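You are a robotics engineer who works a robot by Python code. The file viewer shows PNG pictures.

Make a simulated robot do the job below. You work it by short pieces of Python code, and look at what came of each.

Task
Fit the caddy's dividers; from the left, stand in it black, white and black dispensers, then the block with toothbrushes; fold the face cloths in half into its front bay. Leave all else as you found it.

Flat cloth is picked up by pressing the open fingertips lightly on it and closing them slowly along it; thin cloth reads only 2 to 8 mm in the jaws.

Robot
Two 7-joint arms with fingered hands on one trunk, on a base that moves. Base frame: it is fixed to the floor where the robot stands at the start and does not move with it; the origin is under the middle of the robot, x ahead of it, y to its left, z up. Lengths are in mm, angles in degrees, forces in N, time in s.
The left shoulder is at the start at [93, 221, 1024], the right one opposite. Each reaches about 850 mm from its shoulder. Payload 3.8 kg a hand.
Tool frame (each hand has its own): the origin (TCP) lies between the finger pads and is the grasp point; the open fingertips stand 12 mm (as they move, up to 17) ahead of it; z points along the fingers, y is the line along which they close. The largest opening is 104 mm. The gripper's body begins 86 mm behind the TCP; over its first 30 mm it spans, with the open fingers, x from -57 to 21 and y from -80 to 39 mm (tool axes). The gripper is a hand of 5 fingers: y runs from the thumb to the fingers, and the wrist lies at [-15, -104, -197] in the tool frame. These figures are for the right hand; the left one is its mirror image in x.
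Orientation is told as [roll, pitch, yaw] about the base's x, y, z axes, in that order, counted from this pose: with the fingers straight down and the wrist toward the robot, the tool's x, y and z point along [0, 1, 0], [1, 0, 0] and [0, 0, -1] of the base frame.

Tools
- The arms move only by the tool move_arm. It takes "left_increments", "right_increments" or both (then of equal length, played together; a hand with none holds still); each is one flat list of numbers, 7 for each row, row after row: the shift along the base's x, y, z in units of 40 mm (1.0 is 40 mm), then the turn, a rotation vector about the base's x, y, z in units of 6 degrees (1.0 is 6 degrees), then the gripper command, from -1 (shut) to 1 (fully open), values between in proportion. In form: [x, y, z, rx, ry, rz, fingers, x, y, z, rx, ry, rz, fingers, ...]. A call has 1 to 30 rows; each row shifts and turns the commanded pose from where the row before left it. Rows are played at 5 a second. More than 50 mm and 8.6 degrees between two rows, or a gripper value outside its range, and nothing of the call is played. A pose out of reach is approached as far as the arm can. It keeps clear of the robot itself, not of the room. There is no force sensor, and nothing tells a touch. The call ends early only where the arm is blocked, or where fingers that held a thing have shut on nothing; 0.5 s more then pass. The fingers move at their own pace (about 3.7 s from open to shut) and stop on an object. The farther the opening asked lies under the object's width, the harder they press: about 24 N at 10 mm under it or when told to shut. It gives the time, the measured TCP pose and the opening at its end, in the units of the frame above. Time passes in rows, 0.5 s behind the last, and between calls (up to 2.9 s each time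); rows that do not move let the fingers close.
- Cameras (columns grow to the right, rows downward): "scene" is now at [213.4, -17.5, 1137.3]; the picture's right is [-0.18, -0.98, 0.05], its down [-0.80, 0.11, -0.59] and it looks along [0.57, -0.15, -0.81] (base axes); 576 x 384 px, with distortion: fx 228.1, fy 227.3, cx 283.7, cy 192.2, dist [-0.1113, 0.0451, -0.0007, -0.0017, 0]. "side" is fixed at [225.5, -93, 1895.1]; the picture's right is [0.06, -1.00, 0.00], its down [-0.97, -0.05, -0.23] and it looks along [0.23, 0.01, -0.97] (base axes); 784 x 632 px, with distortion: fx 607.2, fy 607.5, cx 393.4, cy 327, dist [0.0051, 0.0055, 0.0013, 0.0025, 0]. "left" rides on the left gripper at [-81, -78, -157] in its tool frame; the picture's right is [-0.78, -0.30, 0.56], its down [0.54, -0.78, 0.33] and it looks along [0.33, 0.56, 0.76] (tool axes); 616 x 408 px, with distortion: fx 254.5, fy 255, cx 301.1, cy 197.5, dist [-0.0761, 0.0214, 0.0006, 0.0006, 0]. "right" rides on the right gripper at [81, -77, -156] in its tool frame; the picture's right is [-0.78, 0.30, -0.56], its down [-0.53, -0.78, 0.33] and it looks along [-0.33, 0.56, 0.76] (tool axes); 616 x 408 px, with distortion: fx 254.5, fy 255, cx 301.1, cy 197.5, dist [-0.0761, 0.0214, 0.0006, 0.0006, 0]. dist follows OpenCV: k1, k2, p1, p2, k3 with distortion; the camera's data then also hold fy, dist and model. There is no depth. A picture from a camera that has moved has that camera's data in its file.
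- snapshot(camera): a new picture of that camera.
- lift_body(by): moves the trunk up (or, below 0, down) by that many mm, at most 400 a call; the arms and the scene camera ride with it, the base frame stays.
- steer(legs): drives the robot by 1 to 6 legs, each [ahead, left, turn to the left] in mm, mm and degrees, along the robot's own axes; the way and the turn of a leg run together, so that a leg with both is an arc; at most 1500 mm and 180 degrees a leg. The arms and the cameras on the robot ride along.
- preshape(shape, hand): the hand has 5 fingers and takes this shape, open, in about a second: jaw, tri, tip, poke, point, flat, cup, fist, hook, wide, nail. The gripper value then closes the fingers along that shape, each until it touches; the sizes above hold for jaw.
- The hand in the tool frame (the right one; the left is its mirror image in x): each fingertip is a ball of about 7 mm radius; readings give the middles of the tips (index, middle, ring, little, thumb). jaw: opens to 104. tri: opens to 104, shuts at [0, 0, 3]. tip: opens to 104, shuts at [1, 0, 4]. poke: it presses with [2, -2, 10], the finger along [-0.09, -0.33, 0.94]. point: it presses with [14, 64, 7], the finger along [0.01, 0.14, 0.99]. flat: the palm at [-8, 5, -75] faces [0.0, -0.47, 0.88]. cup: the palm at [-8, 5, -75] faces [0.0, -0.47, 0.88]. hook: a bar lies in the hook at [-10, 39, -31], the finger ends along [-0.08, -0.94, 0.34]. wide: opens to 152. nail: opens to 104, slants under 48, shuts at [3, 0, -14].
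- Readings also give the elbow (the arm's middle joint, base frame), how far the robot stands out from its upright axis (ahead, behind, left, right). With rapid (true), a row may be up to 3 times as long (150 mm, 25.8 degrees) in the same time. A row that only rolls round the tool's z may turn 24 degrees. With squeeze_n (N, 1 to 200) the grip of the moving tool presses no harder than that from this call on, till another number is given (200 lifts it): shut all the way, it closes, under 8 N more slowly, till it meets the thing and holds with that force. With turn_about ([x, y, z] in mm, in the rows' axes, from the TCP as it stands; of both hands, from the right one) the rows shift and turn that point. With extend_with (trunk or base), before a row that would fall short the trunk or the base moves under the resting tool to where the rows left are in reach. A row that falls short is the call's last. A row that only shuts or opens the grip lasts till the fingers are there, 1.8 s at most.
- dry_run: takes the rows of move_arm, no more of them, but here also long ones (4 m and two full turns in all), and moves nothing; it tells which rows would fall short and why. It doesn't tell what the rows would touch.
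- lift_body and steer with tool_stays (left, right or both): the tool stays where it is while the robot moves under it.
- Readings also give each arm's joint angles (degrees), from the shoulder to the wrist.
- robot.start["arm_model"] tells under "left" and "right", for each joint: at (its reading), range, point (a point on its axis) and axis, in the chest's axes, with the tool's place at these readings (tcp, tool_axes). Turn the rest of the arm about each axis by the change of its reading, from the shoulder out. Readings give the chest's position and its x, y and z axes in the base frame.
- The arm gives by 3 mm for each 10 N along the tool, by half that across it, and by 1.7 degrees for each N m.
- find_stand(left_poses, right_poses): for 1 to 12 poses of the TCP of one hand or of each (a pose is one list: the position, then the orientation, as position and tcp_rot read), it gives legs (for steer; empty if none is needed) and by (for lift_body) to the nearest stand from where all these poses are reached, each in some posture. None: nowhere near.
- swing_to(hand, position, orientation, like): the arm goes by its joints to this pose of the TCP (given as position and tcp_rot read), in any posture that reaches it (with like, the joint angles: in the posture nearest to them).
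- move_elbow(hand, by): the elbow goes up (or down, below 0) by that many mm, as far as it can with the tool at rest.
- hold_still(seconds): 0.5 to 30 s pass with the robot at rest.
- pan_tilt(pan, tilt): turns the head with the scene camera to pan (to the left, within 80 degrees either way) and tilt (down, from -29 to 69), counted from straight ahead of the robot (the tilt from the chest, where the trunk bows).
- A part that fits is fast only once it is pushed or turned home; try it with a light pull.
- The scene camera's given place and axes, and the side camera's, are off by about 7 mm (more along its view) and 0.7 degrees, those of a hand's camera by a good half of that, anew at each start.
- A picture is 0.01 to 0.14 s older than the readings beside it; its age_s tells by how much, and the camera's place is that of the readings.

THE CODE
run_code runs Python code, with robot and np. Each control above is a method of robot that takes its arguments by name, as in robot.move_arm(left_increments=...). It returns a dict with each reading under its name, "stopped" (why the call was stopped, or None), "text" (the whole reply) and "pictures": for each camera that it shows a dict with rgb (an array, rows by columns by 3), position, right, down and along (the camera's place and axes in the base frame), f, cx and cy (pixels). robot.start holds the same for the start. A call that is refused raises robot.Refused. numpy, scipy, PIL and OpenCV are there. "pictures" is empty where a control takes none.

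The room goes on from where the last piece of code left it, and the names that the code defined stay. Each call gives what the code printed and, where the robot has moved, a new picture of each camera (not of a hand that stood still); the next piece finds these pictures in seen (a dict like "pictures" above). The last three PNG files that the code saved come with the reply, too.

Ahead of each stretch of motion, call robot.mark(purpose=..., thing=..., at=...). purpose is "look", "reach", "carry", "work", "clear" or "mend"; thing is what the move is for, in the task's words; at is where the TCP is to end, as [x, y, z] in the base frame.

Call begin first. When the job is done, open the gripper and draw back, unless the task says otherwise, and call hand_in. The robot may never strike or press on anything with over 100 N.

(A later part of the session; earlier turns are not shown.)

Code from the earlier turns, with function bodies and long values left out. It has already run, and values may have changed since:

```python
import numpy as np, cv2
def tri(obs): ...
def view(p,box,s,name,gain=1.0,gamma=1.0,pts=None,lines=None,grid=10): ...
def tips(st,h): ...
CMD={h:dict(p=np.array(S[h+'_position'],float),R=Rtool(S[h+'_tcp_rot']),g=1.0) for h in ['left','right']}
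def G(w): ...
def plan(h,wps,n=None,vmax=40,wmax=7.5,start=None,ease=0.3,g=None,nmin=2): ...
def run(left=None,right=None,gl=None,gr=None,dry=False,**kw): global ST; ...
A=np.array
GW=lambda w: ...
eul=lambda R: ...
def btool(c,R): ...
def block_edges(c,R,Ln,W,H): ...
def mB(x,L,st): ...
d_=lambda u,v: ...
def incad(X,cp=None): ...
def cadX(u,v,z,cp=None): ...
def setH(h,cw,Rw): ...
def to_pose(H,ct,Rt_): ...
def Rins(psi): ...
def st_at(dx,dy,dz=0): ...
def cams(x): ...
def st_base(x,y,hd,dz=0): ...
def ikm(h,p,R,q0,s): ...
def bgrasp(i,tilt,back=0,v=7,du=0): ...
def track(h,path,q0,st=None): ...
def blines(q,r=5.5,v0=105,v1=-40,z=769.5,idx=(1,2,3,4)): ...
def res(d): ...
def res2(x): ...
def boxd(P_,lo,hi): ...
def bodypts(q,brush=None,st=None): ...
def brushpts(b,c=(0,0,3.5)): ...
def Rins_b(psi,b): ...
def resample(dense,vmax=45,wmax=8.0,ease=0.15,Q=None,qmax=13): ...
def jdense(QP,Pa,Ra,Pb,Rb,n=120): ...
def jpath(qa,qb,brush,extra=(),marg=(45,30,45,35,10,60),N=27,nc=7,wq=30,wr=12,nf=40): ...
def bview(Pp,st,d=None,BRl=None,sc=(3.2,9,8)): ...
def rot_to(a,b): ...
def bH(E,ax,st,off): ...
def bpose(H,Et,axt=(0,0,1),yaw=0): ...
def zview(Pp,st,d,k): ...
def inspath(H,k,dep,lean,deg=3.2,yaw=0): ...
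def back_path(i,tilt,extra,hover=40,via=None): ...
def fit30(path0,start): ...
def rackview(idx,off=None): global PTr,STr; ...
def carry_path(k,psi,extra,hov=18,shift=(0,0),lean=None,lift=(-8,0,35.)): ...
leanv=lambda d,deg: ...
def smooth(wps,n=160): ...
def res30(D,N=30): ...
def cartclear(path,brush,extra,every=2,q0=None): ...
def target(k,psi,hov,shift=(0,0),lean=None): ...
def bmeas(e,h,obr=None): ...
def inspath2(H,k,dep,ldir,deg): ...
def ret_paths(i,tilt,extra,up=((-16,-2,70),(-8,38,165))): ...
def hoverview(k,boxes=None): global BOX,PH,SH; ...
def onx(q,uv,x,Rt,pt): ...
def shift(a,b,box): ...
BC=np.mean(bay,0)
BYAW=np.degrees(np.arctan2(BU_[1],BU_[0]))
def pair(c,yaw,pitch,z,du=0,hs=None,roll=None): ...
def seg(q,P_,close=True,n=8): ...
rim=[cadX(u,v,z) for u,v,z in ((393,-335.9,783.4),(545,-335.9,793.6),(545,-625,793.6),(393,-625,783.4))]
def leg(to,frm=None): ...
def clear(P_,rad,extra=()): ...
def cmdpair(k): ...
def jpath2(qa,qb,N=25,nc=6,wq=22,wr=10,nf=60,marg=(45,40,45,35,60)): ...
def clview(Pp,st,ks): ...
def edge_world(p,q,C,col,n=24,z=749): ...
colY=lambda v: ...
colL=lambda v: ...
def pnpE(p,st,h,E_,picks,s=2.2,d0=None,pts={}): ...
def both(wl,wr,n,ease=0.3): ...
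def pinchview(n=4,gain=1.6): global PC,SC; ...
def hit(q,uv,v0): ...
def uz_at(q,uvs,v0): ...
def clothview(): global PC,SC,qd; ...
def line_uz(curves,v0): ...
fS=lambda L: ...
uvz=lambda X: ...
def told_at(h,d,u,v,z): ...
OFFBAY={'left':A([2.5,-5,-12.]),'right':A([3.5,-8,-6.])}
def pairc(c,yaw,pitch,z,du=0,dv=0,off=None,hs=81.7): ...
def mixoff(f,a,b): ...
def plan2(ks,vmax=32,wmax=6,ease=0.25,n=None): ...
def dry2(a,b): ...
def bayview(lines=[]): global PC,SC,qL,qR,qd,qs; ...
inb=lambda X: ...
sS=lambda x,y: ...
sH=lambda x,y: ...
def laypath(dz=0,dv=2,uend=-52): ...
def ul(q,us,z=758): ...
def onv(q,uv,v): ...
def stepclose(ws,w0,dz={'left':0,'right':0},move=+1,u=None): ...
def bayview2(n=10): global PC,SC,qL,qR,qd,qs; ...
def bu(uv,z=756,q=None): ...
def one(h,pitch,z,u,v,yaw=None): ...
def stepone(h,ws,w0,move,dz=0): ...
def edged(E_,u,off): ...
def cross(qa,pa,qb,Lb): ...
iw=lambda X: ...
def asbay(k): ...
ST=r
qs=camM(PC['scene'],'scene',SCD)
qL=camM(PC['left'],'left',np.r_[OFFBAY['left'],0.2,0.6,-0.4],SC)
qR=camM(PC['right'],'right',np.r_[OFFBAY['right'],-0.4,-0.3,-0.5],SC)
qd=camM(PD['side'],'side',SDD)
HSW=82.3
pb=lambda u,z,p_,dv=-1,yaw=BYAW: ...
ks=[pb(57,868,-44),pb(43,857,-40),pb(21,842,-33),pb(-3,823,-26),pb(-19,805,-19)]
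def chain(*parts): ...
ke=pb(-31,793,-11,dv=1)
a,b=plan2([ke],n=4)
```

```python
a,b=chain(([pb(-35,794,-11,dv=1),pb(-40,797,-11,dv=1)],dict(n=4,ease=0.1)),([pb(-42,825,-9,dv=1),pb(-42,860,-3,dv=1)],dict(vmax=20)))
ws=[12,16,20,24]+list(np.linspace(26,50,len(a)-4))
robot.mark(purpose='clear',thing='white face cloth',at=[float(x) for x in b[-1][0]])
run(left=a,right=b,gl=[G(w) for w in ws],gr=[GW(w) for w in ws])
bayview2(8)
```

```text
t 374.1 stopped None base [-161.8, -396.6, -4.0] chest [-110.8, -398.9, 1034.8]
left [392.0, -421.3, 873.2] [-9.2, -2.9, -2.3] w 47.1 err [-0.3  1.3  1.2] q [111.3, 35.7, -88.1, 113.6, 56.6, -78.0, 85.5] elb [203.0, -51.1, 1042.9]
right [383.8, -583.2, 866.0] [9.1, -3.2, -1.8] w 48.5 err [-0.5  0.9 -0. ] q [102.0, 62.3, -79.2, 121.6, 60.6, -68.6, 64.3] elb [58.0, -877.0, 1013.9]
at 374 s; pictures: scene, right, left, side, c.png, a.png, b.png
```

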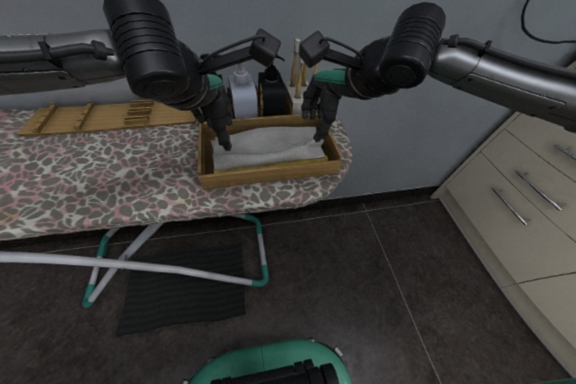

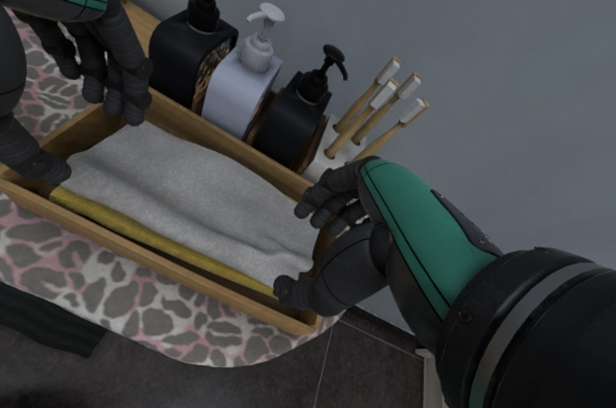

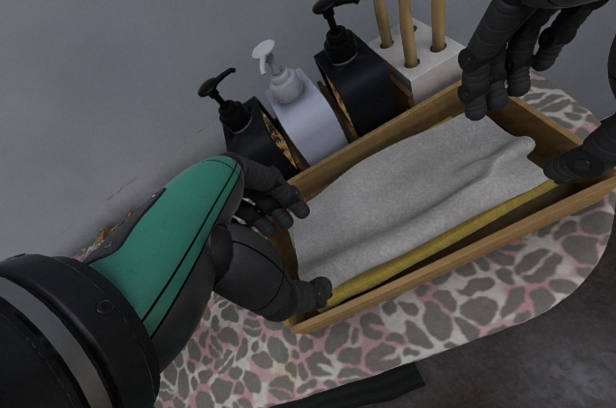

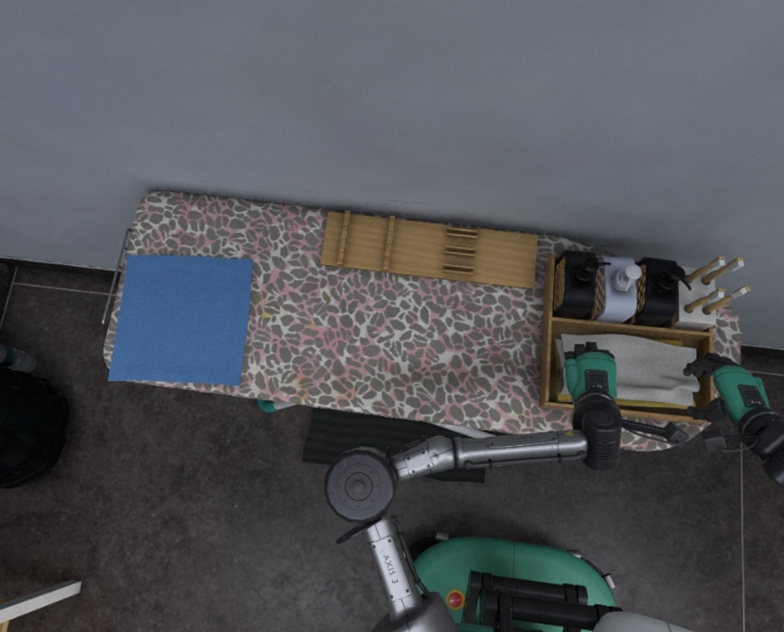

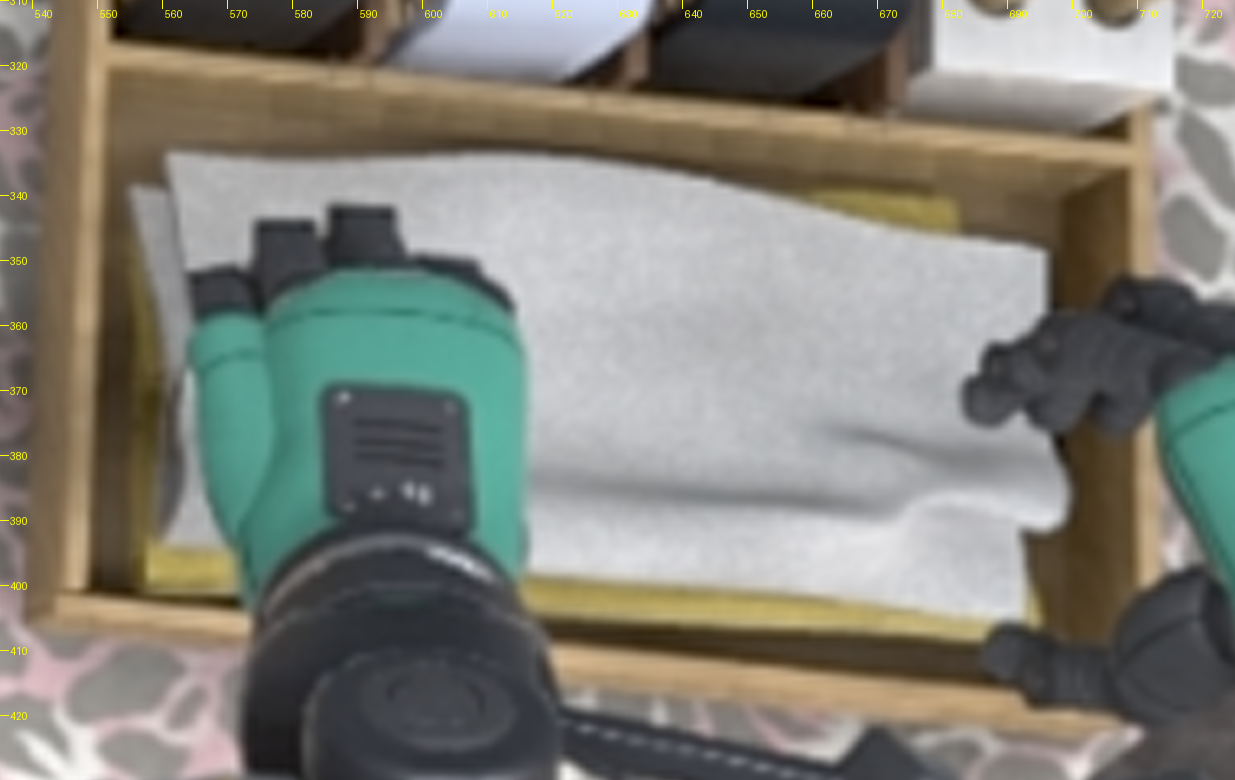

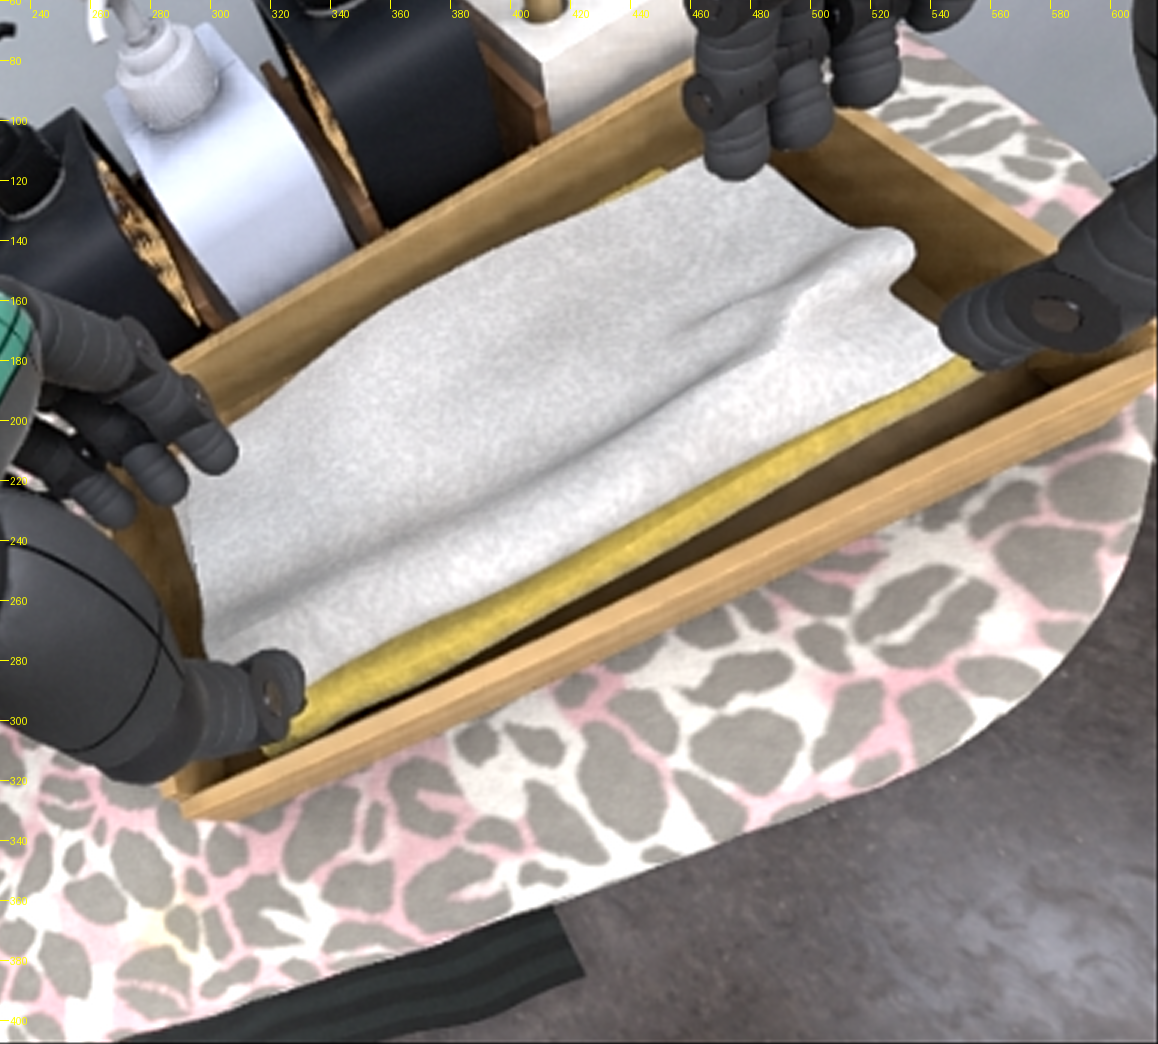

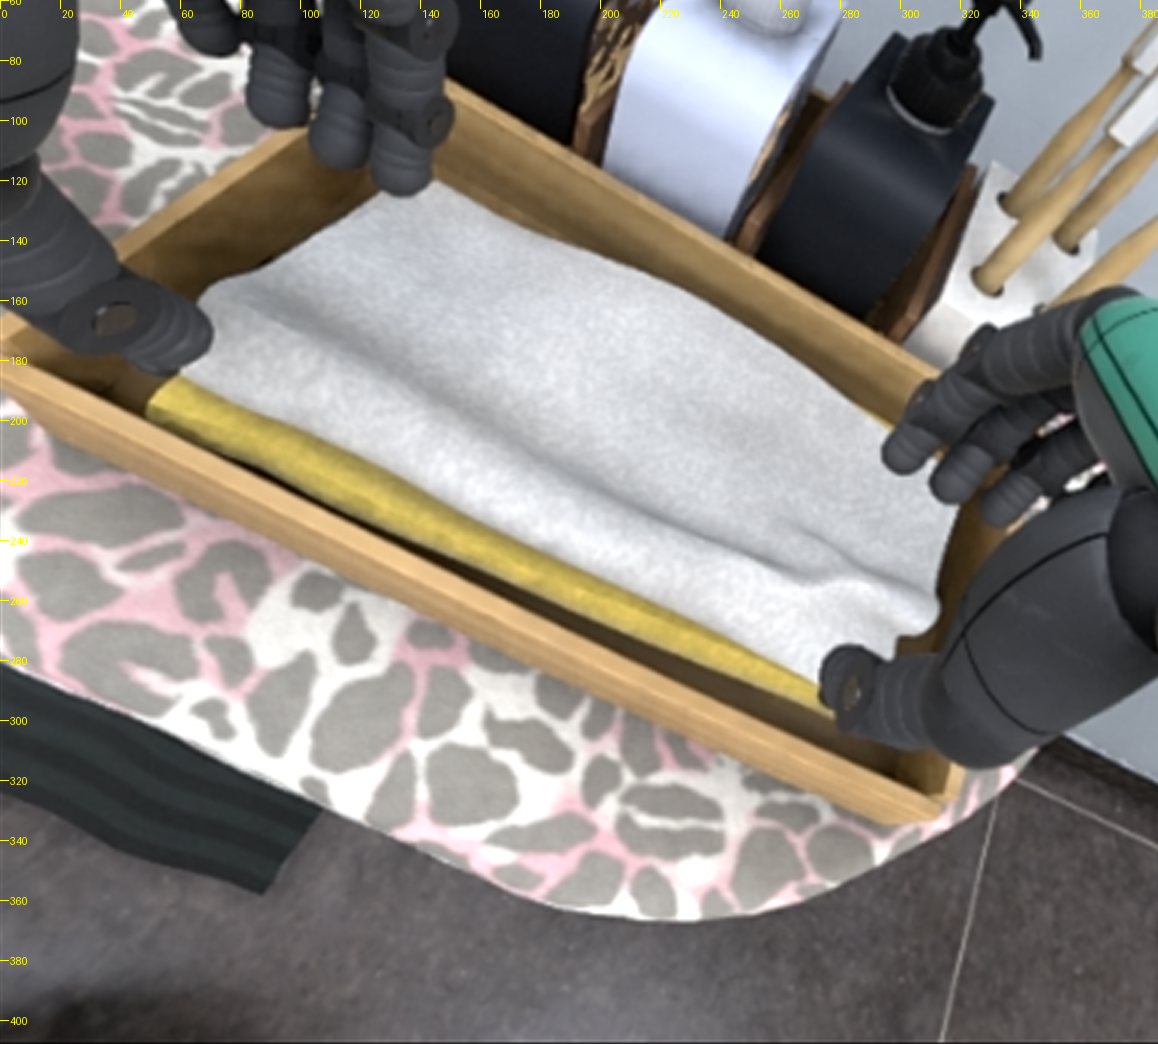

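```python
fL_=lambda x,y: A((230+x/3,60+y/3)); fR_=lambda x,y: A((x/3,60+y/3)); fD_=lambda x,y: A((535+x/6.5,310+y/6.5))
X,e=tri([(qL,fL_(908,240)),(qR,fR_(938,606)),(qd,fD_(1069,500))]); print('ruck end',inb(X),e)
X,e=tri([(qL,fL_(892,287)),(qR,fR_(898,636)),(qd,fD_(1023,533))]); print('ruck foot',inb(X),e)
X,e=tri([(qR,fR_(182,372)),(qd,fD_(163,543))]); print('white fold L',inb(X),e)
X,e=tri([(qR,fR_(147,408)),(qd,fD_(147,588))]); print('yellow fold L',inb(X),e)
view(qs,(180,105,360,195),7,'c.png',gain=1.4,gamma=0.9,grid=10)
```

```text
ruck end [-24.0, -119.8, 803.3] [array([-0.2, -3.9]), array([-1.2,  2.6]), array([-0.9, -0.1])]
ruck foot [-31.5, -114.6, 788.9] [array([ 1.7, -0.8]), array([-0.5,  0.3]), array([-0.5, -0.4])]
white fold L [-57.1, 118.8, 775.8] [array([-0.6,  0.4]), array([ 0.1, -0.3])]
yellow fold L [-69.1, 121.1, 769.2] [array([-0.9,  0.7]), array([ 0.1, -0.5])]
at 374 s; pictures: c.png
```

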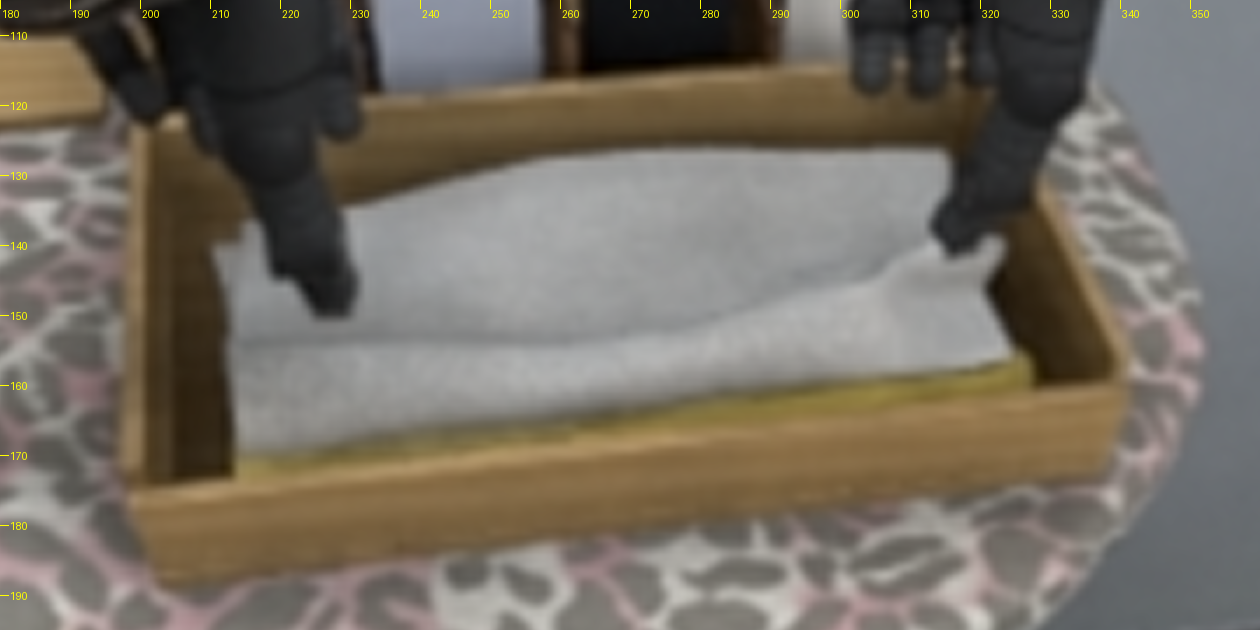

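```python
ks=[one('right',-1,815,-20,-88),one('right',0,782.5,-17,-89)]
robot.mark(purpose='work',thing='white face cloth',at=[float(x) for x in ks[-1][0]])
run(right=plan('right',ks,n=8,ease=0.4),gr=GW(37))
print([inb(t+OFFBAY['right']) for t in tips(ST,'right')])
bayview2(5)
```

```text
t 375.9 stopped None base [-161.8, -396.6, -4.0] chest [-111.1, -398.9, 1034.8]
right [408.7, -591.9, 790.5] [9.0, -0.6, -1.6] w 37.1 err [-0.3  0.9  2. ] q [94.3, 59.2, -82.3, 113.5, 55.3, -61.2, 62.1] elb [68.8, -867.9, 987.8]
[[7.7, -81.1, 782.1], [9.4, -97.6, 779.4], [8.7, -116.3, 780.1], [11.2, -131.6, 790.2], [-43.1, -88.1, 781.5]]
at 376 s; pictures: scene, right, side, c.png, a.png, b.png
```

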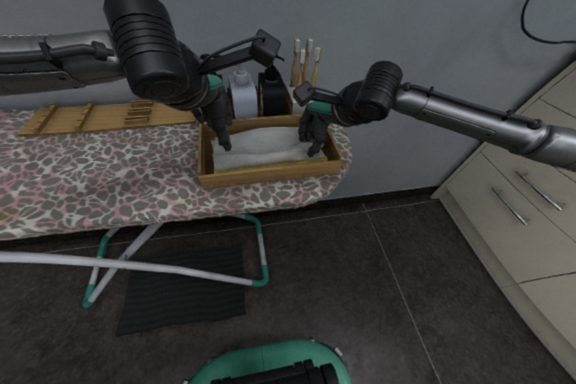

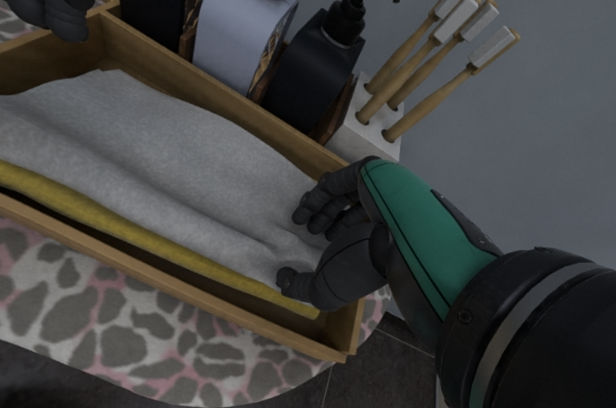

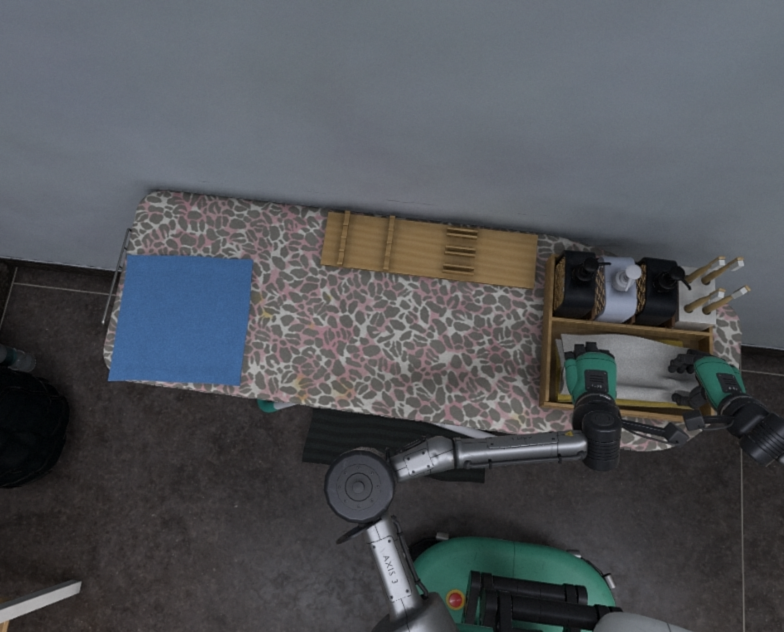

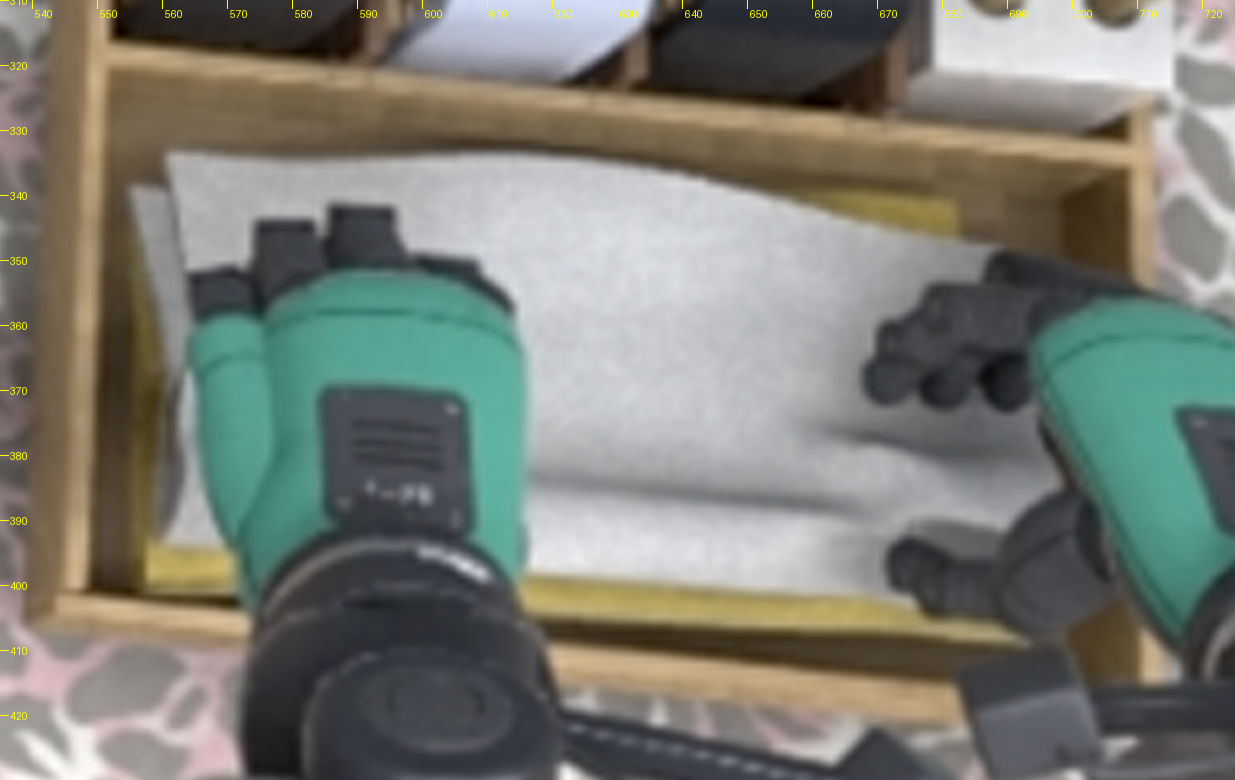

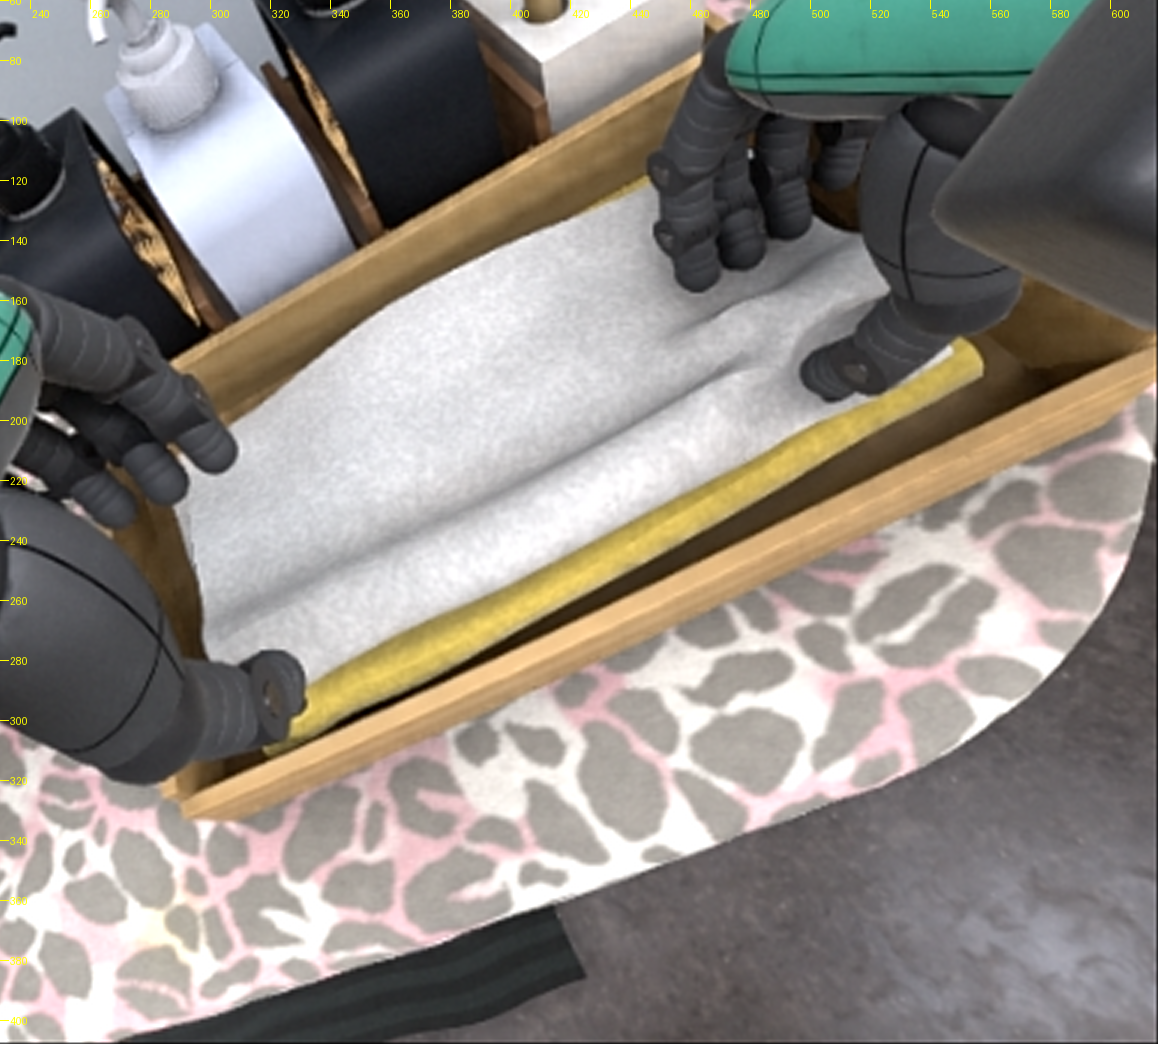

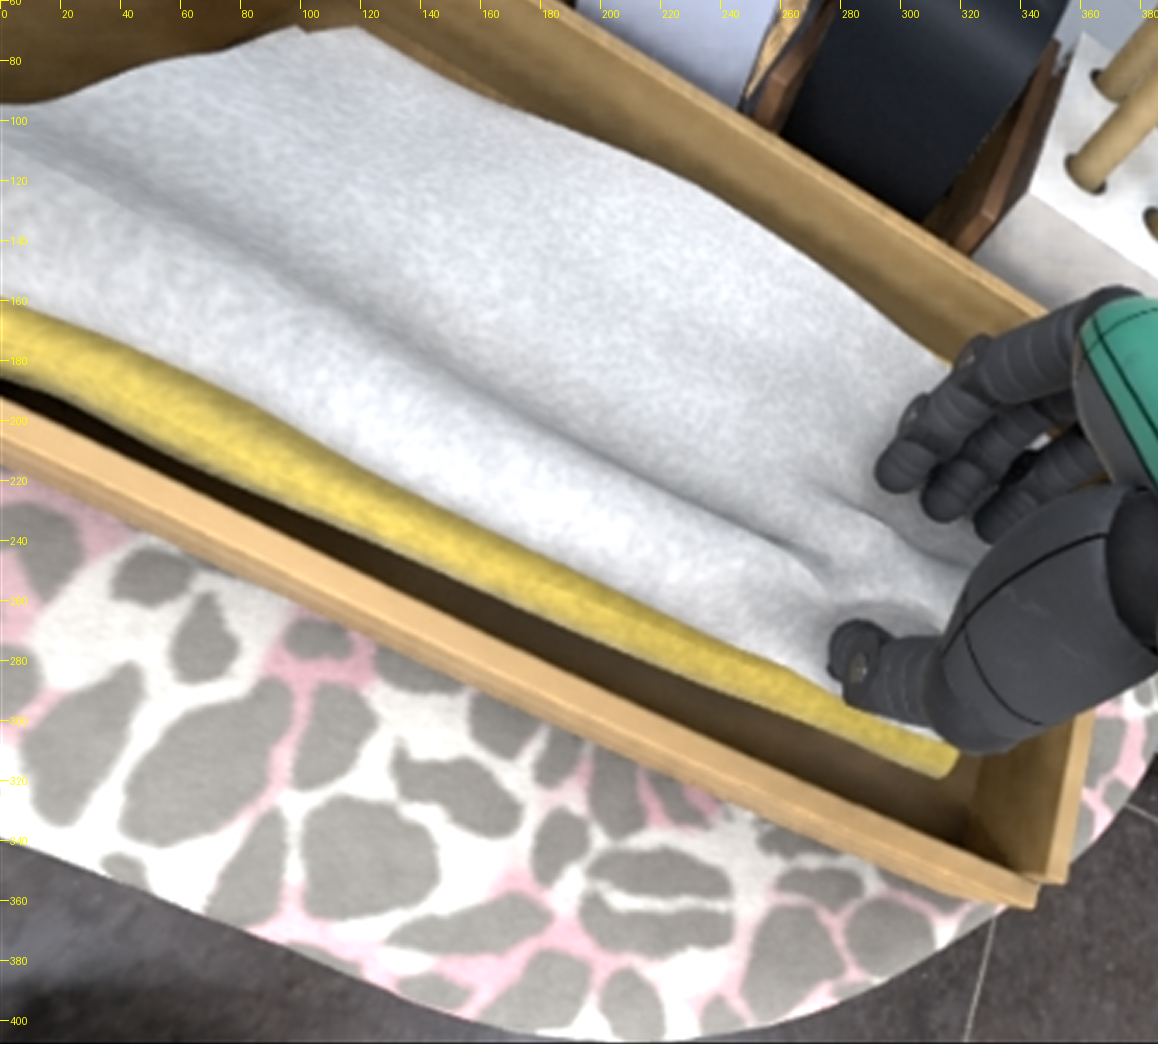

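```python
ws=[42,47,52,57,62,62]
ks=[one('right',0,782.3,-17-5.5*(w-37)/25,-89) for w in ws]
up=plan('right',[one('right',0,815,-25,-88),one('right',-3,860,-42,-81.3)],n=6,start=dict(p=ks[-1][0],R=ks[-1][1]))
robot.mark(purpose='work',thing='white face cloth',at=[float(x) for x in ks[-1][0]])
run(right=ks,gr=[GW(w) for w in ws])
robot.mark(purpose='clear',thing='white face cloth',at=[float(x) for x in up[-1][0]])
run(right=up,gr=GW(62))
bayview2(8)
```

```text
t 377.7 stopped None base [-161.8, -396.6, -4.0] chest [-110.9, -398.9, 1034.8]
right [403.5, -591.8, 789.3] [9.0, -0.6, -1.6] w 54.9 err [-0.   0.8  1. ] q [94.0, 59.9, -82.3, 114.8, 54.9, -61.4, 62.8] elb [66.0, -869.9, 988.0]
t 379.0 stopped stopped in row 5 (right hand): the held thing left the tool; the commanded pose is now the measured one base [-161.8, -396.6, -4.0] chest [-112.2, -399.0, 1036.4]
right [393.6, -587.5, 846.2] [9.3, -2.0, -1.8] w 58.2 err [  9.3  -3.4 -19.8] q [98.8, 61.3, -79.3, 118.5, 59.6, -66.5, 62.7] elb [61.0, -873.8, 1007.1]
time_s: 379.0
left_position: [391.8, -421.3, 873.3]
left_tcp_rot: [-9.2, -3.0, -2.4]
left_width: 47.3
left_shape: jaw
left_fingertips: [[-5.9, 32.0, 4.0], [11.2, 31.3, 3.9], [28.3, 32.0, 1.2], [41.9, 33.9, -11.9], [0.1, -32.2, 2.7]]
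left_joint angles: [111.0, 35.7, -88.3, 113.5, 56.3, -77.7, 85.6]
left_elbow: [203.1, -50.9, 1043.8]
right_position: [393.6, -587.5, 846.2]
right_tcp_rot: [9.3, -2.0, -1.8]
right_width: 58.2
right_shape: wide
right_fingertips: [[6.6, 37.7, 4.9], [-11.5, 37.8, 4.6], [-28.5, 38.3, 0.5], [-42.9, 39.6, -11.4], [0.0, -37.9, 3.0]]
right_joint angles: [98.8, 61.3, -79.3, 118.5, 59.6, -66.5, 62.7]
right_elbow: [61.0, -873.8, 1007.1]
right joints allow a turn about the tool's z of: [130.0, -200.0]
trunk travel left (down, up): [-119.0, 337.0]
robot x, y, heading: [-161.8, -396.6, -4.0]
stands out: [640.0, 350.0, 420.0, 530.0]
chest position: [-112.2, -399.0, 1036.4]
chest axes: [[0.9546, -0.0607, -0.2916], [0.0635, 0.998, 0.0], [0.291, -0.0185, 0.9565]]
head pan, tilt: [-10.8, 37.3]
stopped in row 5 (right hand): the held thing left the tool; the commanded pose is now the measured one
at 379 s; pictures: scene, right, side, c.png, a.png, b.png
```

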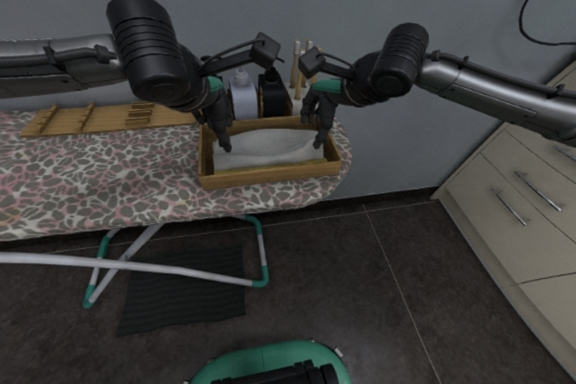

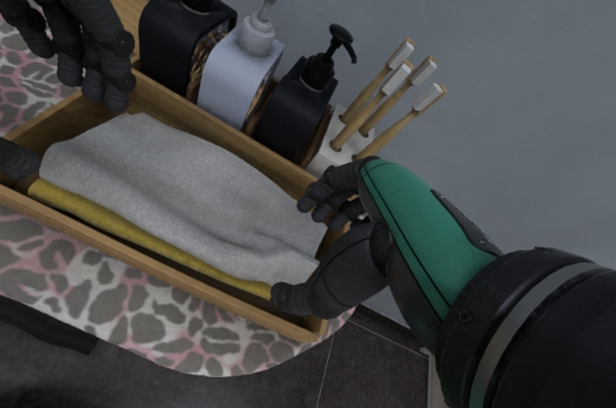

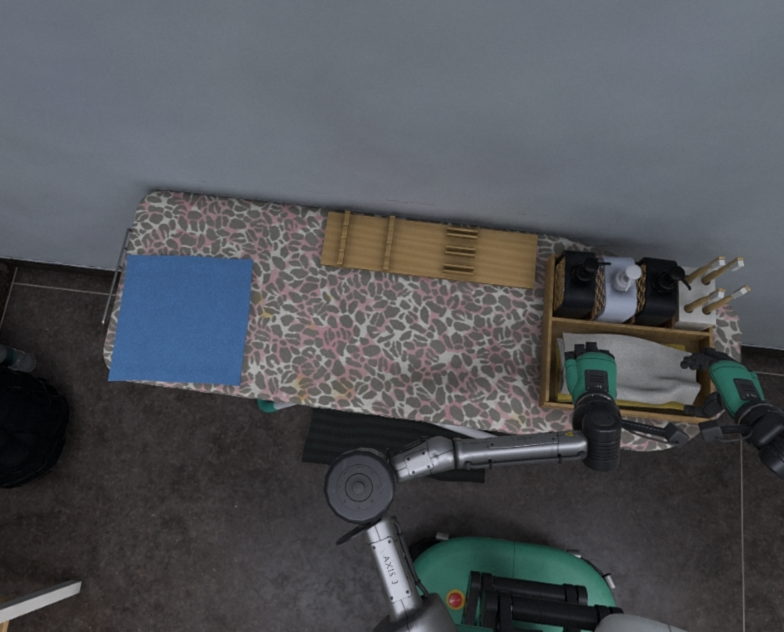

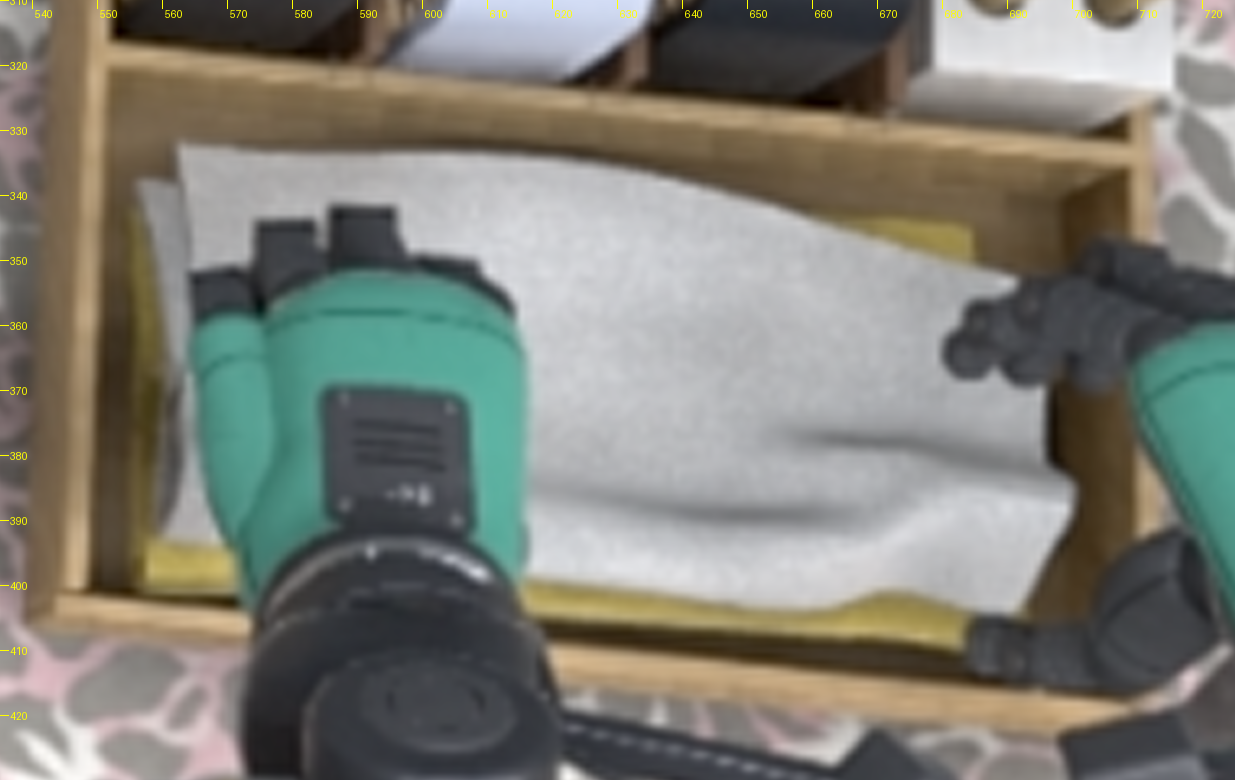

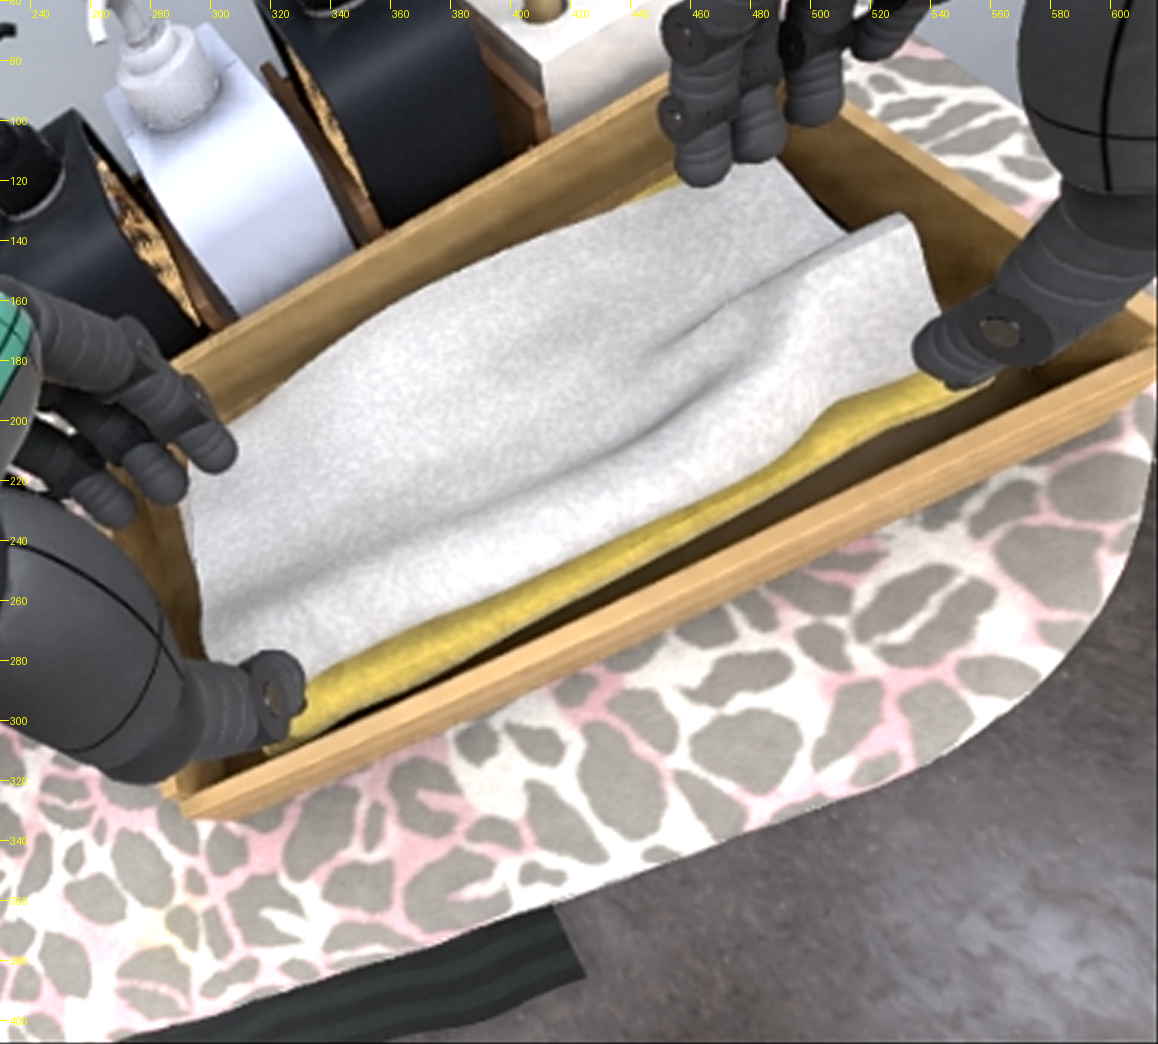

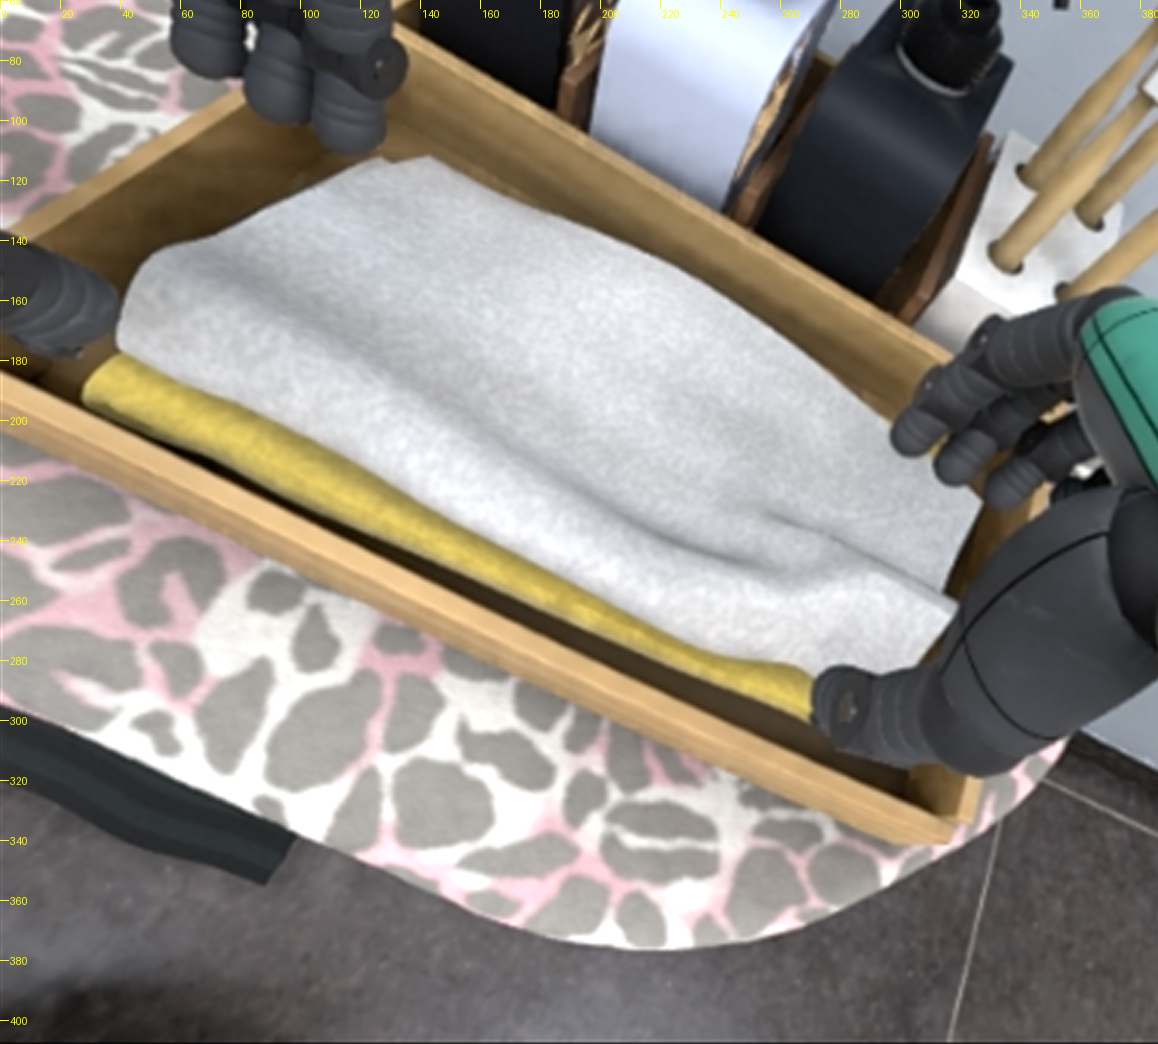

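```python
X,e=tri([(qL,fL_(905,216)),(qR,fR_(958,606)),(qd,fD_(1076,490))]); print('ruck end',inb(X),e)
view(qL,(420,90,580,210),7.5,'a.png',gain=1.7,gamma=1.2,grid=10)
view(qR,(220,190,340,310),8,'b.png',gain=1.7,gamma=1.2,grid=10)
view(qd,(640,335,715,420),11,'c.png',gain=1.3,gamma=1.2,grid=5)
```

```text
ruck end [-21.7, -120.2, 807.4] [array([ 0.4, -1.1]), array([0. , 0.9]), array([-0.6, -0.2])]
at 379 s; pictures: a.png, b.png, c.png
```

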